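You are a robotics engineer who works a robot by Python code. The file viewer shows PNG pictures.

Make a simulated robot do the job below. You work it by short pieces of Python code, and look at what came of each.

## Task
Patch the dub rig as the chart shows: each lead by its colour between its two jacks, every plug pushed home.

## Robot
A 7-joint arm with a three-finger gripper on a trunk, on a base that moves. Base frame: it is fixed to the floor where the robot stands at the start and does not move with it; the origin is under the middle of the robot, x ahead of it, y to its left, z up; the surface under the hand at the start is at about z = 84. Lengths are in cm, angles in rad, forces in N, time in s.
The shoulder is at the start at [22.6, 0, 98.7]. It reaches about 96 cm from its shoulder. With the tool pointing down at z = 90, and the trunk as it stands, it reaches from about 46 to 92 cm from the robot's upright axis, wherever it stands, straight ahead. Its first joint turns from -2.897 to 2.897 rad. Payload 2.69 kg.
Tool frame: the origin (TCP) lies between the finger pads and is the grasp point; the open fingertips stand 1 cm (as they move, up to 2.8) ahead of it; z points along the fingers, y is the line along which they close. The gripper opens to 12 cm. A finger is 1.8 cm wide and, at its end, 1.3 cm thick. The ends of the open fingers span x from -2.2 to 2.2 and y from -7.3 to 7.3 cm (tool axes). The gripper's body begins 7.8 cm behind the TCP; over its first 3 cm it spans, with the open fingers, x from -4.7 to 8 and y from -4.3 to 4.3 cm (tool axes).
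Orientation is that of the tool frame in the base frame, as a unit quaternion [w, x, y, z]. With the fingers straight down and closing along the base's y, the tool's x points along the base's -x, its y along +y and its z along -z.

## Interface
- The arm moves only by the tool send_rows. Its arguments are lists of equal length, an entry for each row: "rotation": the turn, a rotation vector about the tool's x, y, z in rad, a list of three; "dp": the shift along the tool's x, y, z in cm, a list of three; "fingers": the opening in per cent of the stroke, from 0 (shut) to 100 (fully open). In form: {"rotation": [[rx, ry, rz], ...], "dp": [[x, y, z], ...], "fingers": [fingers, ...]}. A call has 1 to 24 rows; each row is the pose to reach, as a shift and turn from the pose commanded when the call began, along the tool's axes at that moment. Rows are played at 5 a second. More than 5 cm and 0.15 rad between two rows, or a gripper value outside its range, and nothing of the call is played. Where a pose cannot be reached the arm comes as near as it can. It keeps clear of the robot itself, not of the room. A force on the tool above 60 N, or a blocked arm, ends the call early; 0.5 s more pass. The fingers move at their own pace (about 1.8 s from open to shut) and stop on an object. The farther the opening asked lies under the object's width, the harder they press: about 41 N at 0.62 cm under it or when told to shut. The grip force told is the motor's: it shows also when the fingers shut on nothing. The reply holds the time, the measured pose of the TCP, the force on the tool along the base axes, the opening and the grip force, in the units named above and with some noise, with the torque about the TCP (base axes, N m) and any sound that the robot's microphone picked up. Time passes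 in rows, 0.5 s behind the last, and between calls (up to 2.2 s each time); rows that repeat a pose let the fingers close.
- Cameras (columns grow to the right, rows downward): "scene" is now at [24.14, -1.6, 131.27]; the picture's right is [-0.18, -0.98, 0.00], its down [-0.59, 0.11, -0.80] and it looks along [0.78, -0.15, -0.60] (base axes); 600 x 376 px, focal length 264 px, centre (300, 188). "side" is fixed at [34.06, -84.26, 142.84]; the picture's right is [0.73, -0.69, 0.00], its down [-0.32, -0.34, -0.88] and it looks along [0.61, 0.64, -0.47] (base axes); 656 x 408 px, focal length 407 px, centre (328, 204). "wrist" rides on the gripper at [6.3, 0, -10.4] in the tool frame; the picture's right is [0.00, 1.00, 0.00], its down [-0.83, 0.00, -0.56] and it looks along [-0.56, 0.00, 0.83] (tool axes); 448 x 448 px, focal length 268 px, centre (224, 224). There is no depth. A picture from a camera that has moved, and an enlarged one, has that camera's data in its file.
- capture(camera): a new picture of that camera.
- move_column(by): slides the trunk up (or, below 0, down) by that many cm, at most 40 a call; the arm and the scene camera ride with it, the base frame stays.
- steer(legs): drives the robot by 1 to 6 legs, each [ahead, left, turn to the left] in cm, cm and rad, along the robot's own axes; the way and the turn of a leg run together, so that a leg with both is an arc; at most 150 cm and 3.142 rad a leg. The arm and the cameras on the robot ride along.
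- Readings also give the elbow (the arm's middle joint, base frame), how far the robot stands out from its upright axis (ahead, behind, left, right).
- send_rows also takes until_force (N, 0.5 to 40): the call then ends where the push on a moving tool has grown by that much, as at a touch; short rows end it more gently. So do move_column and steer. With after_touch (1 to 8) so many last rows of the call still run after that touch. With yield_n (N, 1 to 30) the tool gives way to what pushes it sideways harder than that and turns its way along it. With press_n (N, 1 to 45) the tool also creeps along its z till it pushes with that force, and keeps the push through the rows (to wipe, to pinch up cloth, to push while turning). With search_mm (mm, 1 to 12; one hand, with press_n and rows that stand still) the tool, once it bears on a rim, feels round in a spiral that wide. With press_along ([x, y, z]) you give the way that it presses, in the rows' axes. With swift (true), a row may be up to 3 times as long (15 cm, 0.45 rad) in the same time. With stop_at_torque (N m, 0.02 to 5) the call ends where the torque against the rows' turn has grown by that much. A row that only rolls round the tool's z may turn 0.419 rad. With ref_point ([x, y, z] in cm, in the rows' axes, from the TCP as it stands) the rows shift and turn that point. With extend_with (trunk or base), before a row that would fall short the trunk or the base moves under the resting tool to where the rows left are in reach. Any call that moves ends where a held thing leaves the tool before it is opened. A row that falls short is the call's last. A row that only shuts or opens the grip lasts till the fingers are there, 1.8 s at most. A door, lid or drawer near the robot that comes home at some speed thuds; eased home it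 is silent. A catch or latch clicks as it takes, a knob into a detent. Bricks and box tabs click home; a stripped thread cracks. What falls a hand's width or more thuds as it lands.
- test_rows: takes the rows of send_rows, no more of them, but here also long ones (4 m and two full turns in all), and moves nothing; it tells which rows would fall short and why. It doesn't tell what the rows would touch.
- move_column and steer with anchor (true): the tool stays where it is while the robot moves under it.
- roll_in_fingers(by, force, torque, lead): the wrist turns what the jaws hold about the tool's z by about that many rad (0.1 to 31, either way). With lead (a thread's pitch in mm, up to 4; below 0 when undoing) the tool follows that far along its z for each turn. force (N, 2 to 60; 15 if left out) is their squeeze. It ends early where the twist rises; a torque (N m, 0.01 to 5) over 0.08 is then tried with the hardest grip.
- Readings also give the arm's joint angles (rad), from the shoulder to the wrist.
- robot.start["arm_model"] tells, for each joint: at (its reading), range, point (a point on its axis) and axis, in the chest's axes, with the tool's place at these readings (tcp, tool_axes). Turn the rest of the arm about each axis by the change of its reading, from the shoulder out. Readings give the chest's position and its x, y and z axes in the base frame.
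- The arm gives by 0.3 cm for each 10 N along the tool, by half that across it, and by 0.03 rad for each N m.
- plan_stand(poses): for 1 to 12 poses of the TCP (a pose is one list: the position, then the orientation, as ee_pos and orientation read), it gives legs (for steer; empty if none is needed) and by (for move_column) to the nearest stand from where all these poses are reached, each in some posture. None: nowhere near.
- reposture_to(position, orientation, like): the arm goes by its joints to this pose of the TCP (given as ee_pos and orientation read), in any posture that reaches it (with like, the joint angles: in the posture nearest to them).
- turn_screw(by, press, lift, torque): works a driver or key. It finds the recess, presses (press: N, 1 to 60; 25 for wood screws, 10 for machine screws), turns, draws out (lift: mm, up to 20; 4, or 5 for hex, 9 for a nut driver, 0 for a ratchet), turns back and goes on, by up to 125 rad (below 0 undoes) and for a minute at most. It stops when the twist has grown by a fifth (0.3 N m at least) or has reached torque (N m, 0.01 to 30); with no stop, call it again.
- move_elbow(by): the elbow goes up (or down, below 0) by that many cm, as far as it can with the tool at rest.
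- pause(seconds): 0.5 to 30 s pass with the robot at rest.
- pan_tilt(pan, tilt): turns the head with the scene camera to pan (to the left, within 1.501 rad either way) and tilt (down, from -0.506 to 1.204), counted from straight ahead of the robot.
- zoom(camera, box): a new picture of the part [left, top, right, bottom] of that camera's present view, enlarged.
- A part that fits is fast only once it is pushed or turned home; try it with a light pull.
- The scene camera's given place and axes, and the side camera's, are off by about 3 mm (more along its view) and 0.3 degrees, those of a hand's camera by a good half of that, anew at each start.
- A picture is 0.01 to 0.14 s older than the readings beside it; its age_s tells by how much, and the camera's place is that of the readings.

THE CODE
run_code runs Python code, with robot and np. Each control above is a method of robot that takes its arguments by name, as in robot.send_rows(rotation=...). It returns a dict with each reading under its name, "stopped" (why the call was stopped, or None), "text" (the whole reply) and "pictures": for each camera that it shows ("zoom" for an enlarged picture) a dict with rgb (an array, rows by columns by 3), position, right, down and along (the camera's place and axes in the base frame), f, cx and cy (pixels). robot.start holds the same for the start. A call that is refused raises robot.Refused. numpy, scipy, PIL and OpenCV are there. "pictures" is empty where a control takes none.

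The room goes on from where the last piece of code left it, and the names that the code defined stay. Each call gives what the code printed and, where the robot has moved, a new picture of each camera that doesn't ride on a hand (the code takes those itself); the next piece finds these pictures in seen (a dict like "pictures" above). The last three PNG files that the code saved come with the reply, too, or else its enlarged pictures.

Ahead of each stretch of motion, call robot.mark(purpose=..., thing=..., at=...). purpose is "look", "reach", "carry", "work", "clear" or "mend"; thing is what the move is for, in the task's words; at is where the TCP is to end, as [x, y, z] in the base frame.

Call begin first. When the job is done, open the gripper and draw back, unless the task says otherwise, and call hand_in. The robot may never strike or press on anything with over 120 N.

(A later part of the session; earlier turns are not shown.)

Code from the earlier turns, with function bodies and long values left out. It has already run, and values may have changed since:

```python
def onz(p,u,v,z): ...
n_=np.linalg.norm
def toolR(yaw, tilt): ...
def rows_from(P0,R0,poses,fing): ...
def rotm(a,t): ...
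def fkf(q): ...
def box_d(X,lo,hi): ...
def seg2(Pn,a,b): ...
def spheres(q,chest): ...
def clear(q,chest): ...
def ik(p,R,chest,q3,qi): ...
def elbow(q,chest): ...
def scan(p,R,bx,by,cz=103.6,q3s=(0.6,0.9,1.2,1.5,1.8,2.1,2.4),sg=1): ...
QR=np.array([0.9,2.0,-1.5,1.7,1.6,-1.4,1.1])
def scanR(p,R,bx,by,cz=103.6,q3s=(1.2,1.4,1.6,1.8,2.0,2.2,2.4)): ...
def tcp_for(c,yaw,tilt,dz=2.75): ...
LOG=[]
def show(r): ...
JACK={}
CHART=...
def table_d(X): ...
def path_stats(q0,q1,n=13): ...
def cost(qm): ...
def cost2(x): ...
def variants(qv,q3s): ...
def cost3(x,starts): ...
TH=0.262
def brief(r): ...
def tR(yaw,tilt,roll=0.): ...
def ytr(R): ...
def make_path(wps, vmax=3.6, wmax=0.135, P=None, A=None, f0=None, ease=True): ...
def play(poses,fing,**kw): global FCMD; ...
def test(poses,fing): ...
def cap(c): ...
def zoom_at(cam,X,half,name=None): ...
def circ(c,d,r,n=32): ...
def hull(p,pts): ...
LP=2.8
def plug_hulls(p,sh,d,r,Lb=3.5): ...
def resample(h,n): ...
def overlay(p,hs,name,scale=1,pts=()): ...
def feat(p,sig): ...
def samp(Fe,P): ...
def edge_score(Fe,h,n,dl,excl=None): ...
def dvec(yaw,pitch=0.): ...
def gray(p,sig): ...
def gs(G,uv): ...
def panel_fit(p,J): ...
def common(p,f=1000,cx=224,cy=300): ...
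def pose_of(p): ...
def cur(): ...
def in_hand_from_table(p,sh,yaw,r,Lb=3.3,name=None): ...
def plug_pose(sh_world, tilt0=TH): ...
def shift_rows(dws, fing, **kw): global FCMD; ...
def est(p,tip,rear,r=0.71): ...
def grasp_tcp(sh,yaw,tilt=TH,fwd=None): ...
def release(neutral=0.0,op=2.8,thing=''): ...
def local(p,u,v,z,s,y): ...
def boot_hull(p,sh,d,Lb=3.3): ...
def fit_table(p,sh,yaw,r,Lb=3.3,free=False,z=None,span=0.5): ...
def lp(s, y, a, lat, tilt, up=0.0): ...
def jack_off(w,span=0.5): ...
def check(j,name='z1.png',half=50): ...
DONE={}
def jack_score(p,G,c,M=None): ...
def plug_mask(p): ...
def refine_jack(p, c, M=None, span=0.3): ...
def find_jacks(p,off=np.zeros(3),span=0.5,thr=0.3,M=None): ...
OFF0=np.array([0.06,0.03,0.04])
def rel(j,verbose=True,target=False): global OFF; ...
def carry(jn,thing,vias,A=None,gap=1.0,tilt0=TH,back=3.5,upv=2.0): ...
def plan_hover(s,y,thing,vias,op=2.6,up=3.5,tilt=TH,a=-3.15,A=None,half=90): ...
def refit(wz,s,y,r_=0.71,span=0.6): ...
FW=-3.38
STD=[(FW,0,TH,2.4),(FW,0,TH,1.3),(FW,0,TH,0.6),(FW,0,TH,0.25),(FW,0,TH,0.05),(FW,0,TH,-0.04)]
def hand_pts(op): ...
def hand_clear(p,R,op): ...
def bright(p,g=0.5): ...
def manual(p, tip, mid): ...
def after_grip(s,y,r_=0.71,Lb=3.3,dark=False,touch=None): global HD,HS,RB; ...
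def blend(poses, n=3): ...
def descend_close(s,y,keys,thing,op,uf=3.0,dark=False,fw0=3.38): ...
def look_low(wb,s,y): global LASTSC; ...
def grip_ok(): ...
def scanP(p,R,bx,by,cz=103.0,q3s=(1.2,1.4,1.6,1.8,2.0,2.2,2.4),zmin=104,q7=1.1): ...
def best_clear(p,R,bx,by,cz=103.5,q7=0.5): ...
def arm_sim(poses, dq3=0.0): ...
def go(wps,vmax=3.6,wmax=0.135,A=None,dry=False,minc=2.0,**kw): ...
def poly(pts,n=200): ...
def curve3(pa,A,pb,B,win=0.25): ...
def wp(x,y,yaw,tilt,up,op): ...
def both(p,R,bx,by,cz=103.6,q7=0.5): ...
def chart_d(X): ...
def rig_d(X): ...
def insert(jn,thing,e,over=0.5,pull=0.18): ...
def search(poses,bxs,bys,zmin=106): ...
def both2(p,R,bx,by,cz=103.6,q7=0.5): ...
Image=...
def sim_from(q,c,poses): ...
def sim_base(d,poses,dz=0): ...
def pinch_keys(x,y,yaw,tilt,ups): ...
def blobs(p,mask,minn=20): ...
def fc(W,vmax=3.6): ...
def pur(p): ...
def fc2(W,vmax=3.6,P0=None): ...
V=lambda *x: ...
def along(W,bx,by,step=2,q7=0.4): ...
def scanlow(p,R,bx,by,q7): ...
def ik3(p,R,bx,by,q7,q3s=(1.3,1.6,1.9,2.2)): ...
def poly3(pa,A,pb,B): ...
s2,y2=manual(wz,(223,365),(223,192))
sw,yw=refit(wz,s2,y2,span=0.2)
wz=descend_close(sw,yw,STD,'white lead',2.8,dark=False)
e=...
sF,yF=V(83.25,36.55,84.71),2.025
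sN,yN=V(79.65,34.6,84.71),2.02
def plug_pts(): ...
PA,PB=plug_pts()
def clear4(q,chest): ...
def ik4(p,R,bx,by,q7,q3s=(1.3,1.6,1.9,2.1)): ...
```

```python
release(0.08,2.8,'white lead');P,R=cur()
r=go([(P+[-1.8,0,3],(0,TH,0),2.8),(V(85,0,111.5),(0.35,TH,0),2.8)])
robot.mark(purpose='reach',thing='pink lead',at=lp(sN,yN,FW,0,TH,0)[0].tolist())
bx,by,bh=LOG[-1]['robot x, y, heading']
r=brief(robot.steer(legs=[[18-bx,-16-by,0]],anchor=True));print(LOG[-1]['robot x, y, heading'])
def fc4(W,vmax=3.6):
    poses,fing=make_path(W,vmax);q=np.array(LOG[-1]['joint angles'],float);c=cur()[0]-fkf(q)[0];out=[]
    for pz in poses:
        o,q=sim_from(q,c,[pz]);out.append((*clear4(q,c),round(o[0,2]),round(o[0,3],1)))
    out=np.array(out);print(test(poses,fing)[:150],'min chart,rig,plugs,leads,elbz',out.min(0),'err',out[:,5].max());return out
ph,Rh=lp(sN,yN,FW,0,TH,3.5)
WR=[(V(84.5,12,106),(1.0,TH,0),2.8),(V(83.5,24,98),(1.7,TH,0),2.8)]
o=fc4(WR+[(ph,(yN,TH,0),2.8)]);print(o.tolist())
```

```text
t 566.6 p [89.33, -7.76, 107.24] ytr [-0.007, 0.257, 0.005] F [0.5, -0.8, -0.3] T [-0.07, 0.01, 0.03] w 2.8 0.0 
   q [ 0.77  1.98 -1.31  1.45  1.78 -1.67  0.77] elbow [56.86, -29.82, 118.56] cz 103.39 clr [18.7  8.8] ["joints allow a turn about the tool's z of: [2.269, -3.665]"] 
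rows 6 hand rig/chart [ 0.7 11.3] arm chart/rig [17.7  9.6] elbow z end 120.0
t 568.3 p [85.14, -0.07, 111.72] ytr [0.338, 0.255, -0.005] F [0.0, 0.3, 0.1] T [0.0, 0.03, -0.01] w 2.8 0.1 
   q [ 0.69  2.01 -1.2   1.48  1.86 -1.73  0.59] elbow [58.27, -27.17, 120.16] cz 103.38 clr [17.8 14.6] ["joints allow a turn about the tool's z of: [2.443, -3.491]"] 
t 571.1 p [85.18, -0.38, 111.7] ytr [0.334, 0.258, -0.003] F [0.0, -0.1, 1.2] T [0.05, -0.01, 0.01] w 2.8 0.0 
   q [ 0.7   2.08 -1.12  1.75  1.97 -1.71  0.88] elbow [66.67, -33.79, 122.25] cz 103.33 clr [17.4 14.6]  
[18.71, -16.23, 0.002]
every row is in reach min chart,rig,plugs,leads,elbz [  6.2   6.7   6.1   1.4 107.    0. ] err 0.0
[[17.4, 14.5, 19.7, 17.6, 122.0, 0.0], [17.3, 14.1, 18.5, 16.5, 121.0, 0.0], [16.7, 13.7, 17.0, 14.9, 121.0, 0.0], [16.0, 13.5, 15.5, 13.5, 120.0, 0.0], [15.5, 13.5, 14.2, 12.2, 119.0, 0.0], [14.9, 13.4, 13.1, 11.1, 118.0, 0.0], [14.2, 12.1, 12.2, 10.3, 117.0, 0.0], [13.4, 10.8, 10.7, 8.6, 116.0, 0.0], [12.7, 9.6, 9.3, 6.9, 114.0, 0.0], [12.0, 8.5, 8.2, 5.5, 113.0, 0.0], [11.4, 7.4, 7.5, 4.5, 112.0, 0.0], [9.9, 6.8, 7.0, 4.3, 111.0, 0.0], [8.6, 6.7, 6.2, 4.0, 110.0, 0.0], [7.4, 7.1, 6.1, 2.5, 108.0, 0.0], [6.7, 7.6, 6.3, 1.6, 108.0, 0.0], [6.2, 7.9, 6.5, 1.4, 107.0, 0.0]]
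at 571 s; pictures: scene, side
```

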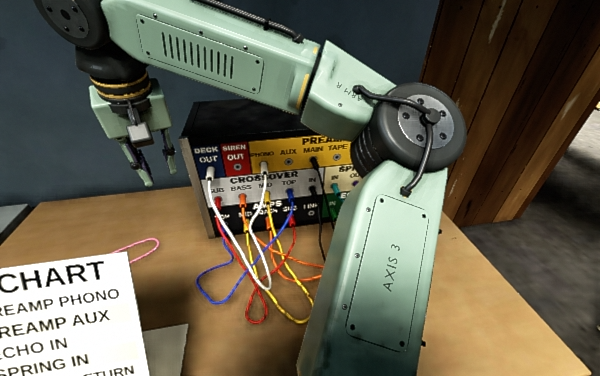

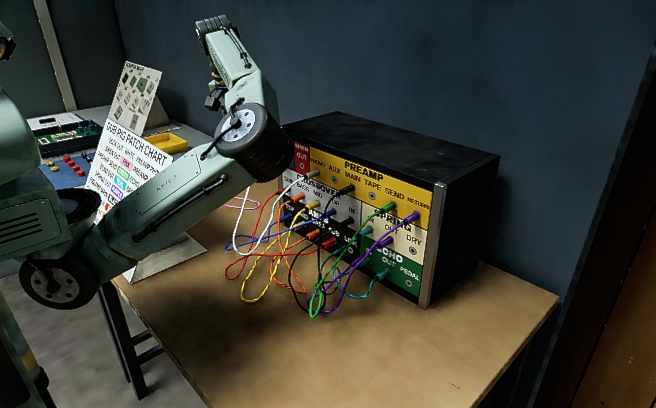

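```python
wz=plan_hover(sN,yN,'pink lead',WR,op=2.8,a=FW,up=4.5)
q=np.array(LOG[-1]['joint angles']);print(clear4(q,np.array(LOG[-1]['chest position'])))
if LOG[-1]['elbow'][2]<113:
    r=brief(robot.move_elbow(by=6));q=np.array(LOG[-1]['joint angles']);print(clear4(q,np.array(LOG[-1]['chest position'])))
    wz=zoom_at('wrist',sN-dvec(yN)*2,90,'z1.png')
```

```text
rows 15 hand rig/chart [5.1 7.4] arm chart/rig [6.1 6.6] elbow z end 107.8
t 574.5 p [81.25, 31.61, 91.54] ytr [2.011, 0.262, 0.002] F [0.7, 0.6, -0.6] T [0.02, -0.01, -0.01] w 2.8 0.0 
   q [-0.12  1.65 -1.37  1.32  1.74 -1.56 -0.55] elbow [76.46, -8.62, 106.82] cz 103.19 clr [5.9 7.8] ["joints allow a turn about the tool's z of: [3.84, -2.443]"] 
(5.9, 7.8, 6.4, 1.1)
t 575.4 p [81.22, 31.63, 91.69] ytr [2.021, 0.261, 0.003] F [1.0, -0.5, 0.2] T [0.0, 0.02, 0.02] w 2.8 0.1 
   q [-0.11  1.83 -1.61  1.31  1.98 -1.39 -0.61] elbow [75.07, -9.15, 112.31] cz 103.42 clr [6.5 8.4]  
(6.5, 8.4, 8.2, 5.1)
at 575 s; pictures: scene, side, z1.png
```

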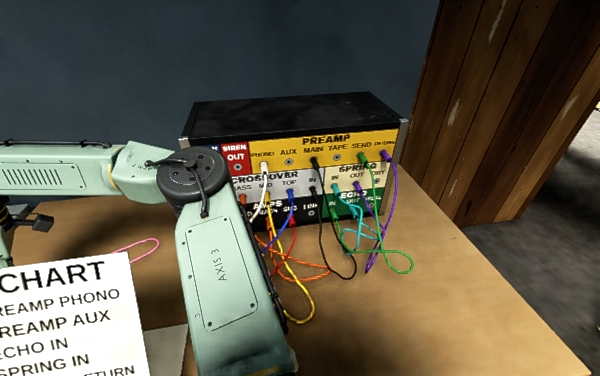

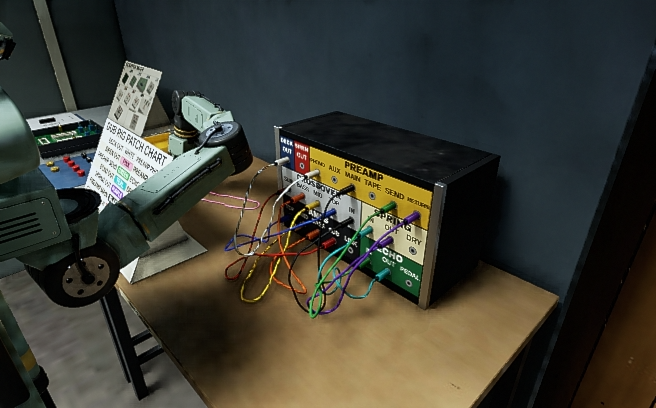

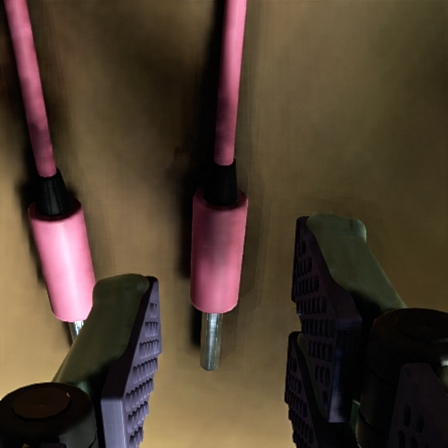

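```python
s2,y2=manual(wz,(210,370),(220,203));sN,yN=refit(bright(wz,0.8),s2,y2,span=0.2);print(s2,y2,'F edge',local(wz,86,240,84.71,sN,yN))
wz=descend_close(sN,yN,[(FW,0,TH,3.2)]+STD,'pink lead',2.8,dark=False)
if wz is not None and grip_ok():
    P,R=cur()
    vias=[(P+[0.6,-1.0,5],(1.95,TH,0),0),(V(84.5,20,103),(1.4,TH,0),0),(V(83.5,5,111),(0.7,TH,0),0),(V(80.5,-7.5,113),(0.2,TH,0),0)]
    j=JACK['SIREN OUT'];pp,Rp=plug_pose(j+OFF0-[LP+1.0,0,0]);a_=ytr(Rp)
    o=fc4(vias+[(pp+[-3,0,3],a_,0),(pp,a_,0)])
    if o[:,:3].min()>3 and o[:,5].max()<0.3: e=carry('SIREN OUT','pink lead',vias,back=3.0,upv=3.0)
```

```text
plug [79.62 35.37 84.71] 1.955 score 8.7
[79.58 35.41 84.71] 1.9672834061008426 F edge [-1.95 -3.65]
t 578.3 p [80.8, 32.44, 87.33] ytr [1.954, 0.257, -0.001] F [-0.5, 0.3, 0.6] T [-0.02, 0.01, 0.02] w 2.8 0.1 
   q [-0.12  1.79 -1.67  1.35  1.93 -1.3  -0.52] elbow [75.59, -8.68, 110.73] cz 103.44 clr [6.2 8.5] ["joints allow a turn about the tool's z of: [3.665, -2.443]", "stopped in row 7: the force on the tool changed by as much as was asked; the commanded pose now lies on the row's line, as far along as the tool got"] STOP:stopped in row 7: the force on the tool changed by as much as was asked; the commanded pose now lies on the row's line, as far along as the tool got
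forward 3.09 left -0.01 dyaw 0.003 up 0.01 score 7.0
t 579.4 p [80.99, 32.27, 87.37] ytr [1.954, 0.257, -0.001] F [-0.4, -0.2, 0.4] T [-0.02, -0.01, 0.0] w 1.45 41.0 
   q [-0.12  1.78 -1.66  1.35  1.93 -1.3  -0.52] elbow [75.39, -8.53, 110.69] cz 103.44 clr [6.3 8.4] ['mean force: [-0.48, -0.08, -0.14]', "joints allow a turn about the tool's z of: [3.665, -2.443]"] 
HS [-2.69 -0.04  3.41] HD [-0.967, -0.0, 0.255] P [80.99 32.11 87.32] forward 3.47
every row is in reach min chart,rig,plugs,leads,elbz [  6.4   8.3   7.5   3.9 111.    0. ] err 0.0
rows 21 hand rig/chart [4.  7.6] arm chart/rig [6.4 8.3] elbow z end 122.9
t 584.1 p [85.07, -13.36, 107.27] ytr [-0.008, 0.259, 0.003] F [-0.1, 0.2, -0.2] T [0.0, 0.0, 0.03] w 1.45 41.3 
   q [ 1.    1.93 -1.06  1.94  1.87 -1.75  1.07] elbow [61.47, -42.28, 117.26] cz 103.43 clr [17.3 11.5] ["joints allow a turn about the tool's z of: [1.92, -4.014]"] 
jacks 3 T res [0.03 0.09 0.01] off [0.17 0.02 0.01] shoulder-jack [-4.34 -0.05 -0.09] dir [1.0, -0.003, 0.002]
at 584 s; pictures: scene, side, z3.png, z2.png, z1.png
```

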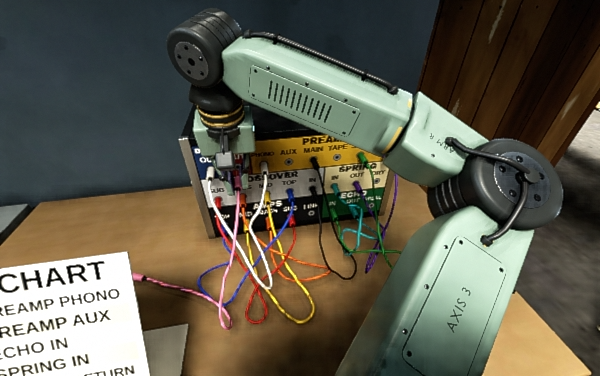

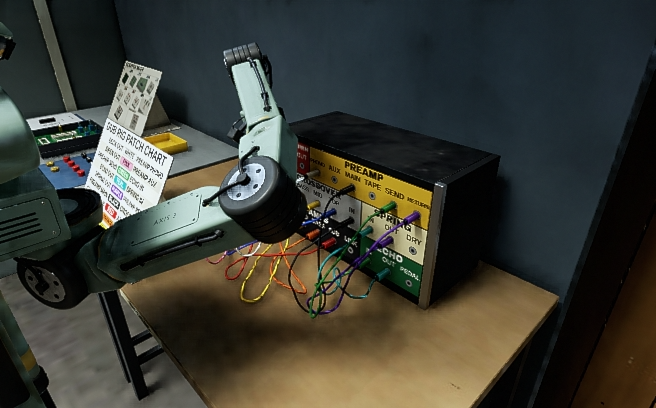

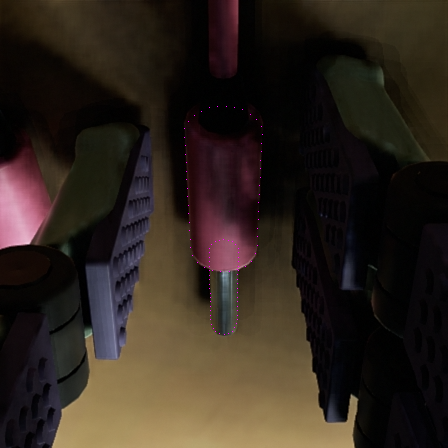

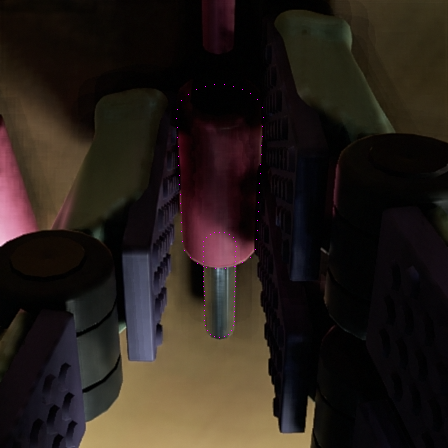

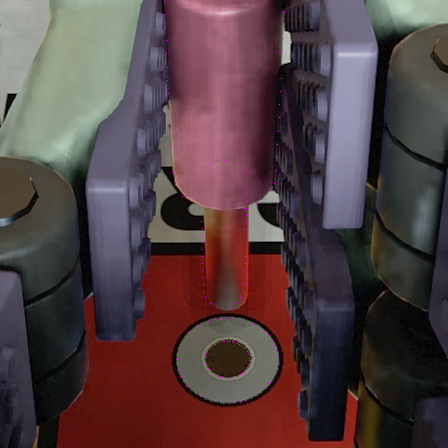

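```python
ok=insert('SIREN OUT','pink lead',e+[0,0.03,0])
b=zoom_at('scene',V(83,7,85),55,'z2.png')
```

```text
t 586.1 p [88.05, -13.2, 107.49] ytr [-0.003, 0.255, 0.004] F [-4.4, 1.4, -1.3] T [0.03, 0.15, 0.08] w 1.45 40.8 
   q [ 0.94  1.92 -1.11  1.83  1.83 -1.76  1.01] elbow [63.2, -41.22, 117.58] cz 103.43 clr [17.4  9.4] ["joints allow a turn about the tool's z of: [2.094, -4.014]"] 
jacks 1  res [0.02] off [0.15 0.04 0.14] shoulder-jack [-1.21 -0.02  0.05] dir [1.0, -0.0, -0.004]
t 587.8 p [89.5, -13.25, 107.56] ytr [-0.004, 0.247, 0.002] F [-14.2, 0.7, 0.2] T [0.06, 0.28, 0.04] w 1.45 41.5 
   q [ 0.91  1.93 -1.13  1.78  1.83 -1.76  0.98] elbow [63.66, -40.69, 117.6] cz 103.37 clr [17.5  8.7] ["joints allow a turn about the tool's z of: [2.094, -4.014]", 'heard: snap'] 
jacks 1  res [0.01] off [0.01 0.01 0.01] shoulder-jack [ 0.05 -0.03  0.03] dir [1.0, -0.0, -0.011]
t 588.7 p [89.35, -13.2, 107.52] ytr [-0.003, 0.261, 0.006] F [5.4, 3.5, -0.3] T [0.08, -0.05, 0.14] w 1.45 41.2 
   q [ 0.93  1.93 -1.12  1.81  1.82 -1.75  0.99] elbow [63.34, -40.92, 117.59] cz 103.37 clr [17.4  8.9] ['mean force: [4.96, 3.25, -0.15]', "joints allow a turn about the tool's z of: [2.094, -4.014]"] 
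jacks 1  res [0.] off [0.03 0.03 0.01] shoulder-jack [ 0.02 -0.01  0.02] dir [1.0, 0.001, 0.005]
HOLDS
at 589 s; pictures: scene, side, z1.png, z2.png
```

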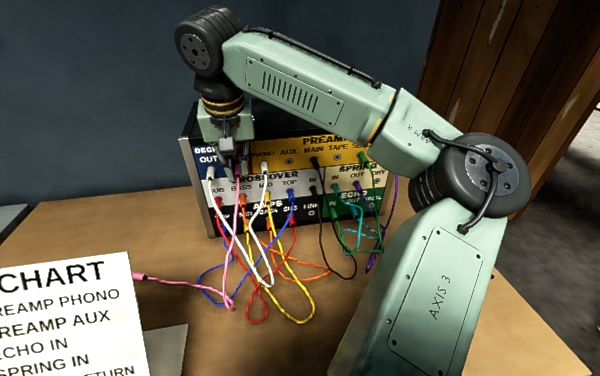

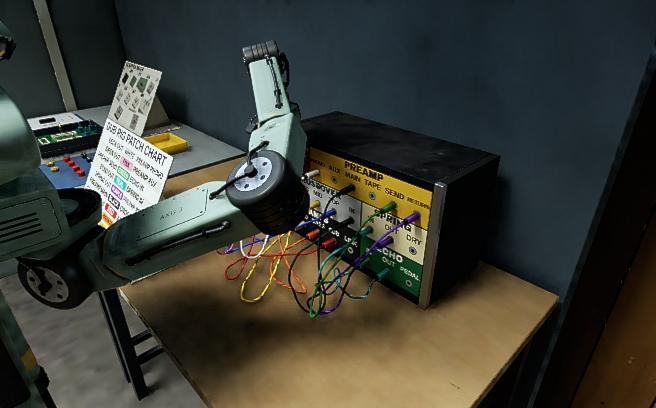

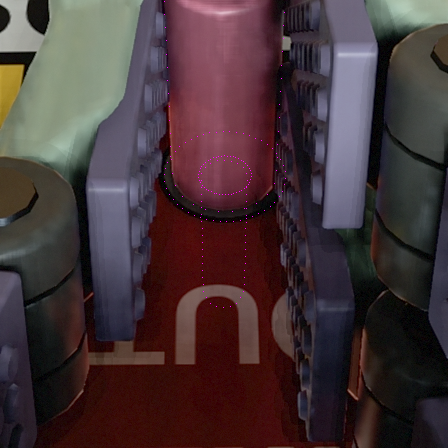

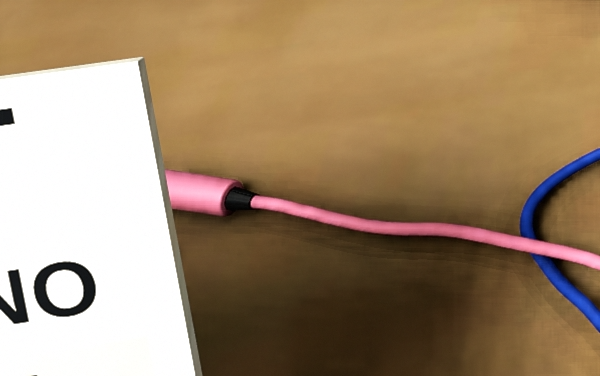

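```python
r0=onz(b,232,198,84.71);r1=onz(b,168,189,84.71);yF=np.arctan2(*(r1-r0)[[1,0]]);sF=r0+dvec(yF)*3.3;print(sF,yF)
ph,Rh=lp(sF,yF,FW,0,TH,3.5);pl,Rl=lp(sF,yF,FW,0,TH,0);print(hand_clear(pl,Rl,2.8))
PA,PB=plug_pts();P,R=cur()
WR=[(P+[-1.8,0,3],(0,TH,0),2.8),(V(84.5,-7,112.5),(0.3,TH,0),2.8),(V(83.5,4,107),(0.95,TH,0),2.8),(V(83.3,10,97),(1.4,TH,0),2.8)]
o=fc4(WR+[(ph,(yF,TH,0),2.8),(pl,(yF,TH,0),2.8)]);print(o[::2].tolist());print(ik4(pl,Rl,18.7,-16.2,0.0))
```

```text
[84.31 12.87 84.71] 1.237394323453091
(9.5, 8.3)
every row is in reach min chart,rig,plugs,leads,elbz [  7.3   6.8   4.3   1.  104.    0. ] err 0.0
[[17.3, 9.7, 15.1, 15.5, 118.0, 0.0], [17.3, 14.6, 19.5, 18.3, 119.0, 0.0], [17.3, 15.7, 19.5, 16.7, 119.0, 0.0], [16.7, 14.3, 16.7, 14.0, 118.0, 0.0], [14.8, 12.0, 13.2, 10.3, 115.0, 0.0], [13.2, 10.1, 10.3, 6.8, 113.0, 0.0], [11.7, 8.0, 7.5, 3.6, 109.0, 0.0], [7.8, 6.9, 5.6, 2.1, 106.0, 0.0], [7.3, 6.8, 4.3, 1.0, 104.0, 0.0]]
[(99, 7.3, 6.8, 3.7, -1.0), (115, 7.3, 6.8, 6.4, 5.0)]
at 589 s; pictures: scene, side
```

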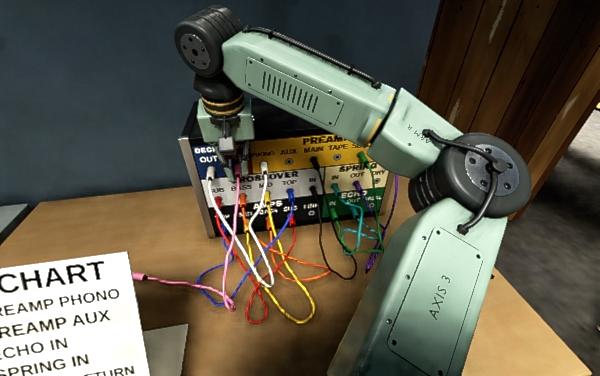

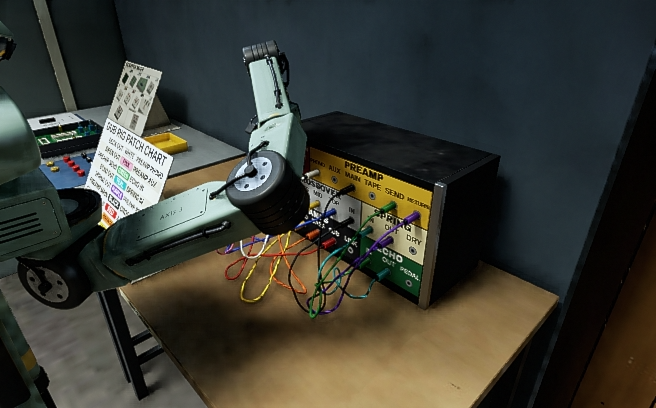

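```python
release(0.15,2.8,'pink lead');P,R=cur()
WR=[(P+[-1.8,0,3],(0,TH,0),2.8),(V(84.5,-7,112.5),(0.3,TH,0),2.8),(V(83.3,3.5,106.5),(0.85,TH,0),2.8)]
wz=plan_hover(sF,yF,'pink lead',WR,op=2.8,a=FW,up=4.5)
q=np.array(LOG[-1]['joint angles']);c4=clear4(q,np.array(LOG[-1]['chest position']));print(c4)
if c4[3]<4:
    r=brief(robot.move_elbow(by=7));q=np.array(LOG[-1]['joint angles']);print(clear4(q,np.array(LOG[-1]['chest position'])))
    wz=zoom_at('wrist',sF-dvec(yF)*2,90,'z1.png')
```

```text
t 589.4 p [89.29, -13.39, 107.3] ytr [-0.015, 0.265, 0.008] F [-0.4, 0.7, -0.7] T [-0.02, 0.03, -0.03] w 2.8 0.0 
   q [ 0.93  1.93 -1.12  1.81  1.82 -1.75  1.  ] elbow [63.48, -40.72, 117.18] cz 103.38 clr [17.4  8.9] ["joints allow a turn about the tool's z of: [2.094, -4.014]"] 
rows 14 hand rig/chart [0.7 8.8] arm chart/rig [8. 7.] elbow z end 106.7
t 592.5 p [83.27, 9.7, 91.78] ytr [1.237, 0.257, 0.002] F [0.3, -0.5, -0.1] T [-0.02, 0.01, 0.01] w 2.8 0.0 
   q [ 0.5   1.65 -1.32  1.94  1.68 -1.52  0.22] elbow [73.76, -30.54, 106.66] cz 103.22 clr [8.3 6.8] ["joints allow a turn about the tool's z of: [2.967, -3.142]"] 
(8.3, 6.8, 6.0, 2.5)
t 593.4 p [83.3, 9.69, 91.83] ytr [1.233, 0.256, 0.001] F [-0.3, 0.8, -0.1] T [0.02, 0.01, 0.03] w 2.8 0.0 
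   q [ 0.54  1.85 -1.46  1.94  1.82 -1.32  0.19] elbow [72.64, -30.96, 113.5] cz 103.43 clr [8.3 6.8]  
(8.3, 6.8, 8.3, 7.4)
at 593 s; pictures: scene, side, z1.png
```

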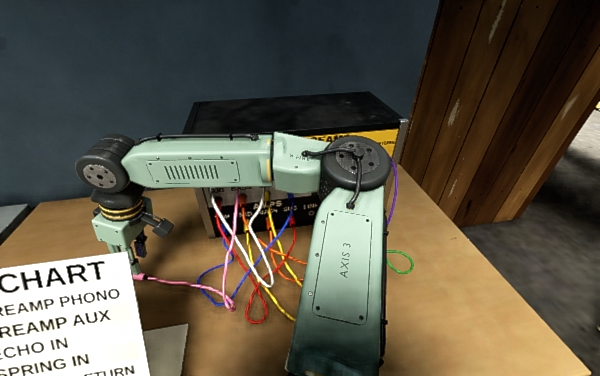

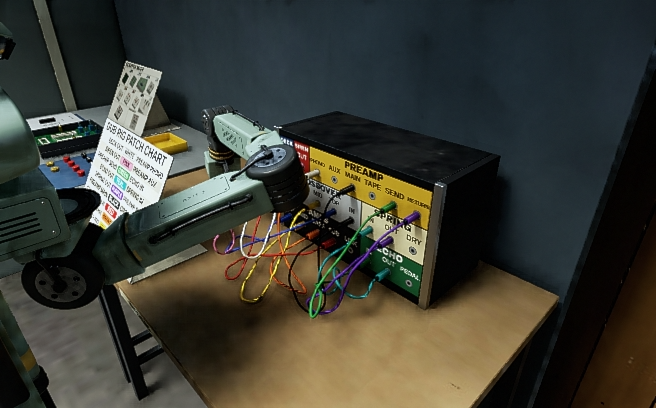

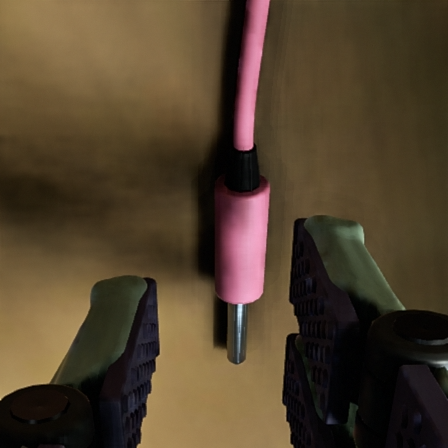

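```python
s2,y2=manual(wz,(236,364),(243,188));sF,yF=refit(bright(wz,0.8),s2,y2,span=0.2);print(s2,y2)
wz=descend_close(sF,yF,[(FW,0,TH,3.2)]+STD,'pink lead',2.8,dark=False)
if wz is not None and grip_ok():
    P,R=cur()
    vias=[(P+[-0.3,-0.8,5],(1.15,TH,0),0),(V(82,4,104),(0.8,TH,0),0),(V(79.5,-6,112),(0.4,TH,0),0),(V(79,-18,113),(0.1,TH,0),0)]
    j=JACK['PREAMP AUX'];pp,Rp=plug_pose(j+OFF0-[LP+1.0,0,0]);a_=ytr(Rp)
    o=fc4(vias+[(pp+[-3,0,3],a_,0),(pp,a_,0)])
    if o[:,:3].min()>3 and o[:,5].max()<0.3: e=carry('PREAMP AUX','pink lead',vias,back=3.0,upv=3.0)
```

```text
plug [83.98 13.27 84.71] 1.226 score 9.1
[84.   13.32 84.71] 1.2251660072823911
t 596.0 p [82.87, 10.24, 87.31] ytr [1.223, 0.264, 0.006] F [-1.1, 0.0, -0.5] T [-0.01, 0.0, 0.01] w 2.8 0.0 
   q [ 0.53  1.8  -1.54  1.98  1.73 -1.25  0.24] elbow [73.34, -30.96, 111.67] cz 103.58 clr [7.  7.4] ["joints allow a turn about the tool's z of: [2.793, -3.142]"] 
forward 3.36 left -0.09 dyaw 0.001 up 0.09 score 8.3
t 597.6 p [82.86, 10.25, 87.3] ytr [1.223, 0.264, 0.006] F [-0.6, 0.2, -0.4] T [0.01, -0.01, 0.01] w 1.43 41.1 
   q [ 0.53  1.8  -1.54  1.98  1.73 -1.25  0.24] elbow [73.08, -31.04, 111.68] cz 103.58 clr [7.  7.4] ['mean force: [-0.07, -0.11, -0.01]', "joints allow a turn about the tool's z of: [2.793, -3.142]"] 
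HS [-2.53 -0.09  3.39] HD [-0.965, -0.02, 0.261] P [82.67 10.05 87.33] forward 3.33
every row is in reach min chart,rig,plugs,leads,elbz [  6.8   7.4   6.6   5.1 112.    0. ] err 0.0
rows 18 hand rig/chart [3.9 6.4] arm chart/rig [6.8 7.4] elbow z end 119.5
t 601.7 p [85.5, -24.27, 107.41] ytr [0.015, 0.265, -0.006] F [0.1, 0.5, -0.2] T [0.01, 0.03, -0.02] w 1.43 40.4 
   q [ 1.21  1.84 -1.02  1.91  1.83 -1.79  0.79] elbow [55.93, -47.0, 114.63] cz 103.47 clr [17.4 11.4] ["joints allow a turn about the tool's z of: [1.745, -3.84]"] 
jacks 4 T res [0.02 0.05 0.11 0.02] off [0.35 0.03 0.05] shoulder-jack [-4.11  0.14  0.04] dir [1.0, -0.0, 0.002]
at 602 s; pictures: scene, side, z3.png, z2.png, z1.png
```

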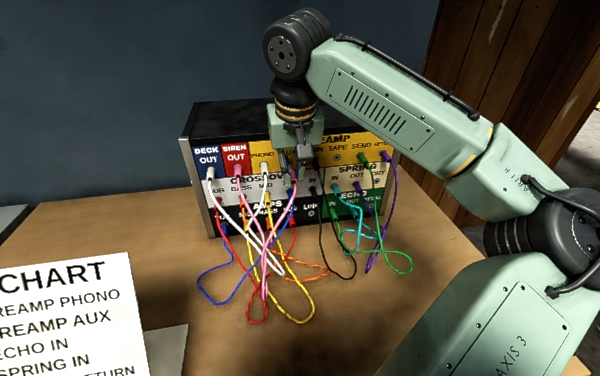

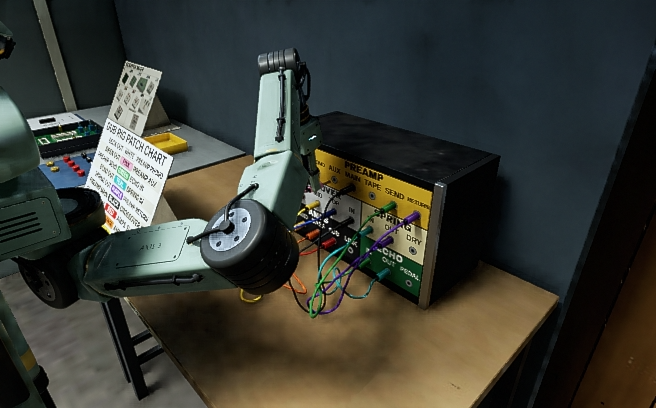

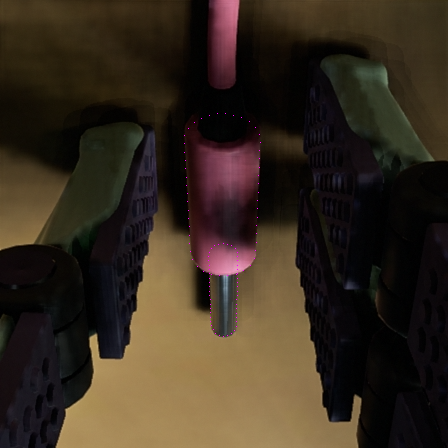

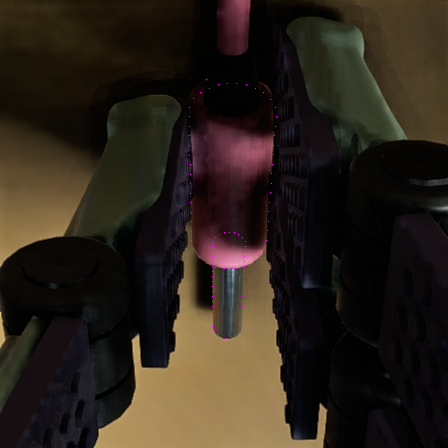

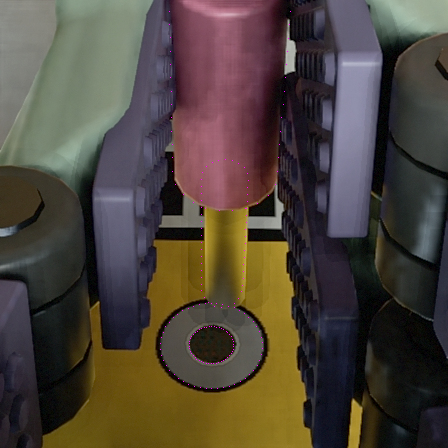

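```python
ok=insert('PREAMP AUX','pink lead',e+[0,0.03,0])
```

```text
t 603.6 p [88.6, -24.53, 107.57] ytr [0.017, 0.255, -0.008] F [-9.3, 0.1, -0.5] T [0.0, 0.29, -0.01] w 1.43 40.7 
   q [ 1.15  1.85 -1.07  1.8   1.8  -1.78  0.74] elbow [57.89, -45.96, 115.22] cz 103.47 clr [17.5  9.3] ["joints allow a turn about the tool's z of: [2.269, -3.665]"] 
jacks 2  res [0.02 0.02] off [ 0.18  0.1  -0.01] shoulder-jack [-1.17 -0.05  0.11] dir [1.0, 0.003, -0.01]
t 605.3 p [89.54, -24.45, 107.59] ytr [0.018, 0.249, -0.0] F [-20.9, 0.4, 0.6] T [0.05, 0.45, -0.09] w 1.43 40.6 
   q [ 1.12  1.85 -1.09  1.76  1.79 -1.79  0.72] elbow [58.67, -45.61, 115.1] cz 103.53 clr [17.5  8.7] ["joints allow a turn about the tool's z of: [2.269, -3.665]", 'heard: snap'] 
jacks 2  res [0.03 0.03] off [ 0.05  0.02 -0.03] shoulder-jack [-0.07 -0.    0.08] dir [1.0, 0.002, -0.016]
t 606.2 p [89.48, -24.54, 107.38] ytr [0.014, 0.273, 0.0] F [7.0, -0.9, 1.0] T [0.0, -0.12, -0.08] w 1.43 40.8 
   q [ 1.14  1.86 -1.08  1.79  1.79 -1.76  0.73] elbow [58.27, -46.01, 115.25] cz 103.33 clr [17.3  8.8] ['mean force: [6.62, -0.15, 1.86]', "joints allow a turn about the tool's z of: [2.269, -3.665]"] 
jacks 2  res [0.02 0.02] off [ 0.15  0.   -0.02] shoulder-jack [-0.06 -0.03  0.02] dir [1.0, -0.003, 0.008]
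HOLDS
at 606 s; pictures: scene, side, z1.png
```

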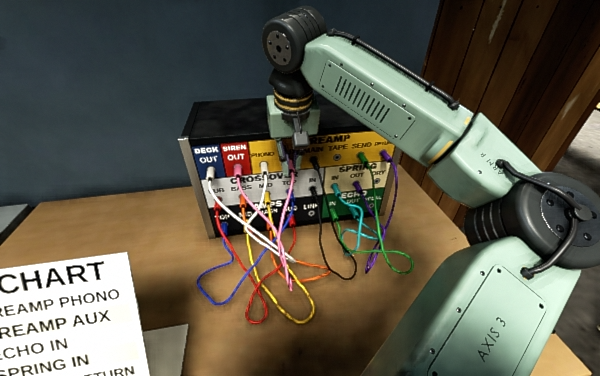

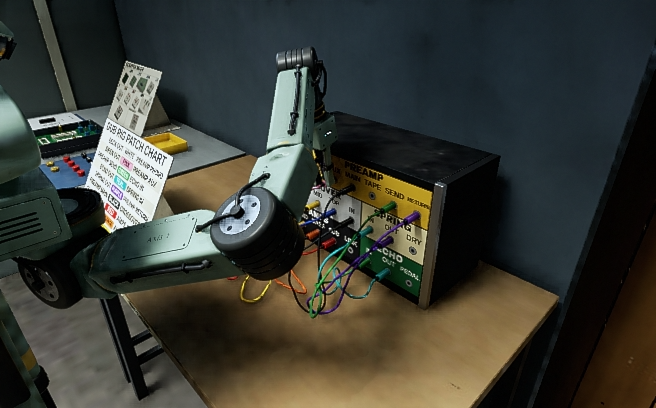

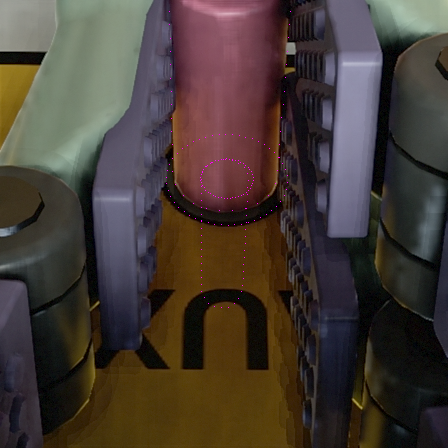

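```python
PA,PB=plug_pts();J20=np.array([JACK[n]+[-1,0,0] for n in DONE]);print(len(DONE),all(sorted(k for k,v in DONE.items() if v.startswith(c))==sorted(CHART[c]) for c in CHART))
def occl(q,c,p,R,cam):
    X,r=spheres(q,c);X=np.vstack([X,p,p-R[:,2]*6,p-R[:,2]*12]);r=np.r_[r,5,6,8];n=0
    for j in J20:
        d=j-cam;L=n_(d);d/=L;t=np.clip((X-cam)@d,0,L);n+=((n_(cam+t[:,None]*d-X,axis=1)-r)<1).any()
    return int(n)
P,R=cur();q0=np.array(LOG[-1]['joint angles'],float);c0=P-fkf(q0)[0];res=[]
for x,y,z,yw_,tl in [(72,-30,120,0,0.8),(75,-30,130,0,1.2),(72,-45,128,-0.5,1.1),(70,-60,125,-0.9,1.0),(65,-65,115,-1.0,0.6),(60,-70,105,-1.0,0.4),(55,-75,105,-1.0,0.4),(50,-70,105,-1.2,0.4),(75,-10,135,0.2,1.25),(78,0,135,0.3,1.2)]:
    W=[(P+[-1.8,0,3],(0,TH,0),2.8),(V(82,-25,115),(0,0.35,0),4),(V(x,y,z),(yw_,tl,0),12)]
    poses,fing=make_path(W);o,q=sim_from(q0,c0,poses)
    print((x,y,z),len(poses),'err',o[:,3].max().round(1),'side',occl(q,c0,*poses[-1],np.array(seen['side']['position'])),'scene',occl(q,c0,*poses[-1],np.array(seen['scene']['position'])))
```

```text
20 True
(72, -30, 120) 9 err 0.0 side 1 scene 4
(75, -30, 130) 12 err 0.0 side 0 scene 0
(72, -45, 128) 13 err 0.0 side 0 scene 0
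(70, -60, 125) 17 err 0.0 side 7 scene 0
(65, -65, 115) 18 err 0.0 side 20 scene 0
(60, -70, 105) 21 err 0.0 side 19 scene 0
(55, -75, 105) 23 err 0.0 side 17 scene 0
(50, -70, 105) 22 err 0.0 side 5 scene 0
(75, -10, 135) 13 err 0.0 side 0 scene 0
(78, 0, 135) 15 err 0.3 side 0 scene 0
at 606 s; pictures: none, as the robot has not moved
```

```python
release(0.2,2.8,'pink lead');P,R=cur()
robot.mark(purpose='clear',thing='pink lead',at=[75,-30,130])
r=go([(P+[-1.8,0,3],(0,TH,0),2.8),(V(82.5,-25,115.5),(0,0.4,0),4),(V(75,-30,130),(0,1.2,0),12)])
zoom_at('scene',V(91,-27.5,96),125,'z1.png')
zoom_at('side',V(91,-15,96),58,'z2.png')
zoom_at('side',V(91,-37,96),68,'z3.png');
```

```text
t 606.9 p [89.32, -24.41, 107.39] ytr [0.012, 0.265, 0.002] F [0.0, -0.4, 0.8] T [-0.02, 0.0, 0.0] w 2.81 0.0 
   q [ 1.14  1.86 -1.08  1.79  1.8  -1.76  0.73] elbow [58.27, -46.01, 115.25] cz 103.33 clr [17.3  8.7] ["joints allow a turn about the tool's z of: [2.269, -3.665]"] 
rows 12 hand rig/chart [ 0.6 23.6] arm chart/rig [17.4  9.6] elbow z end 111.4
t 609.5 p [75.0, -29.97, 130.05] ytr [-0.004, 1.198, 0.001] F [0.7, -0.4, 0.4] T [0.02, -0.03, 0.0] w 11.99 0.1 
   q [ 1.54  1.7  -0.34  2.17  1.6  -1.59  0.74] elbow [43.55, -51.45, 111.09] cz 103.23 clr [17.3 36.1] ["joints allow a turn about the tool's z of: [2.269, -3.665]"]
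at 610 s; pictures: scene, side, z1.png, z2.png, z3.png
```

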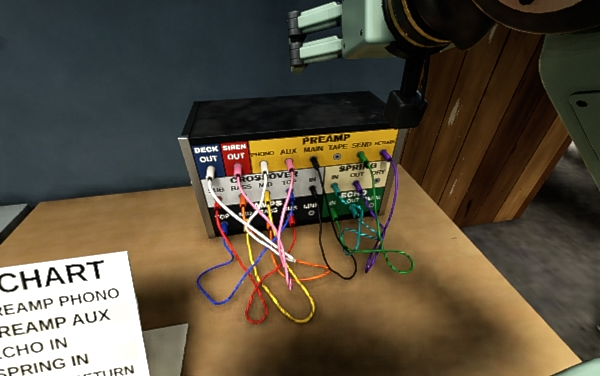

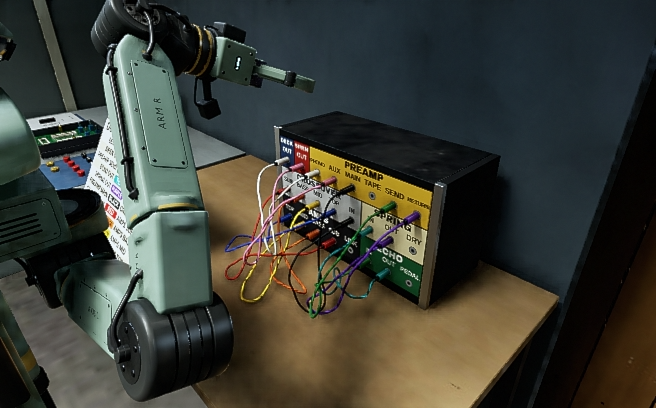

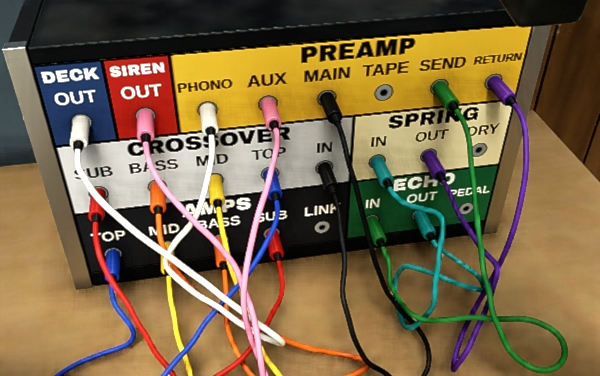

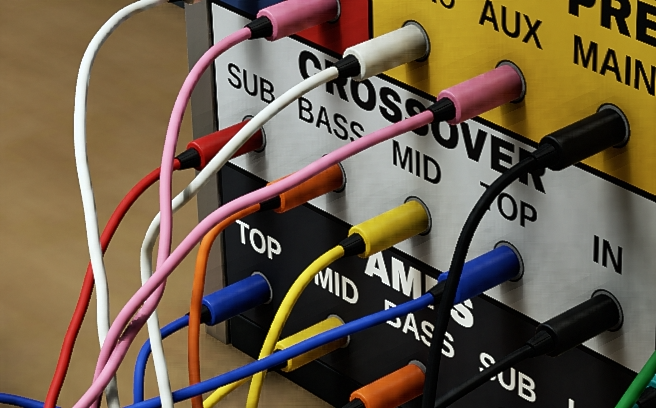

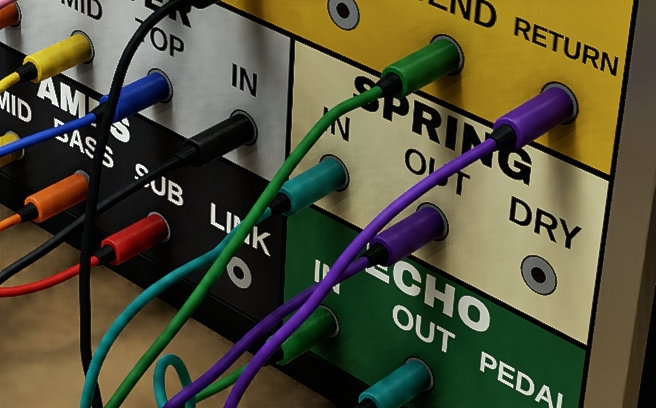

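```python
from PIL import ImageDraw
names=[n for c_ in CHART for n in CHART[c_]];T=[]
for n in names:
    p=zoom_at('side',JACK[n]+[-1.6,0,0],17);im=Image.fromarray((np.clip(np.asarray(p['rgb'])/255.,0,1)**0.7*255).astype(np.uint8))
    w_,h_=im.size;im=im.crop((w_//2-h_*5//8,0,w_//2+h_*5//8,h_)).resize((280,224),Image.LANCZOS);d=ImageDraw.Draw(im);d.rectangle((0,0,280,13),fill=(0,0,0));d.text((3,1),n+' / '+DONE[n],fill=(255,255,255));T.append(np.asarray(im))
Image.fromarray(np.vstack([np.hstack(T[i:i+4]) for i in (0,4,8)])).save('z1.png')
Image.fromarray(np.vstack([np.hstack(T[i:i+4]) for i in (12,16)])).save('z2.png')
```

```text
at 610 s; pictures: z1.png, z2.png
```

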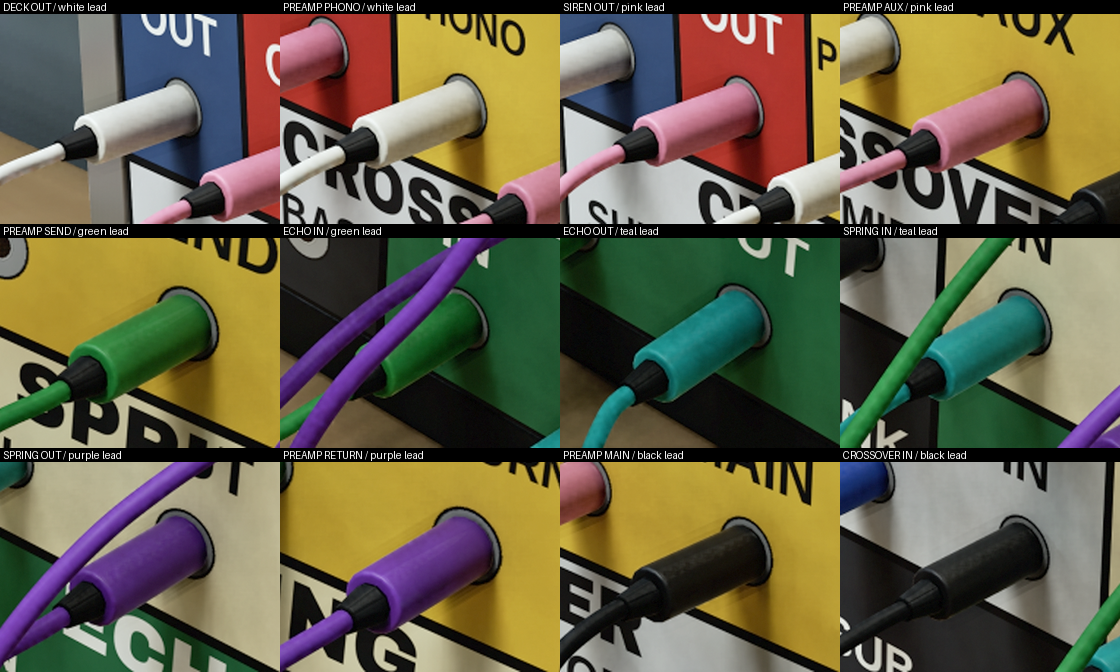

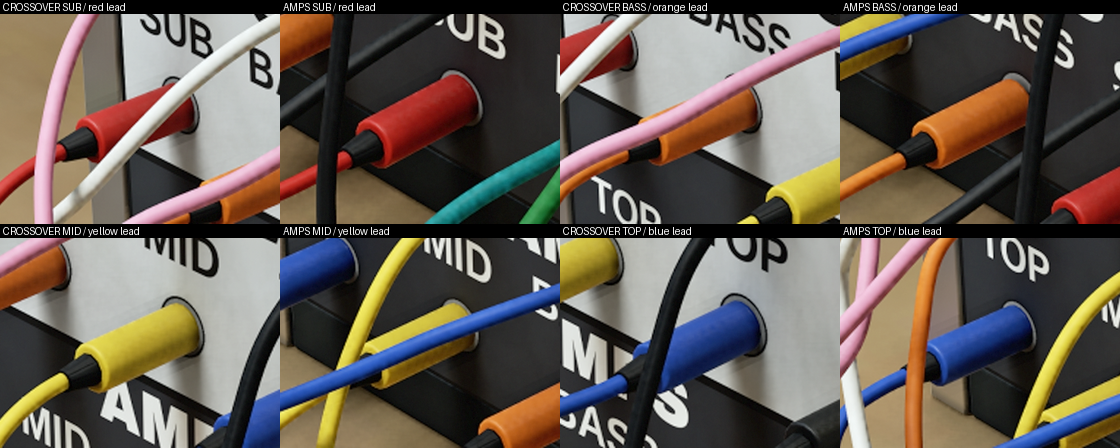

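Request:
hand_in()

```text
Handed in.
```

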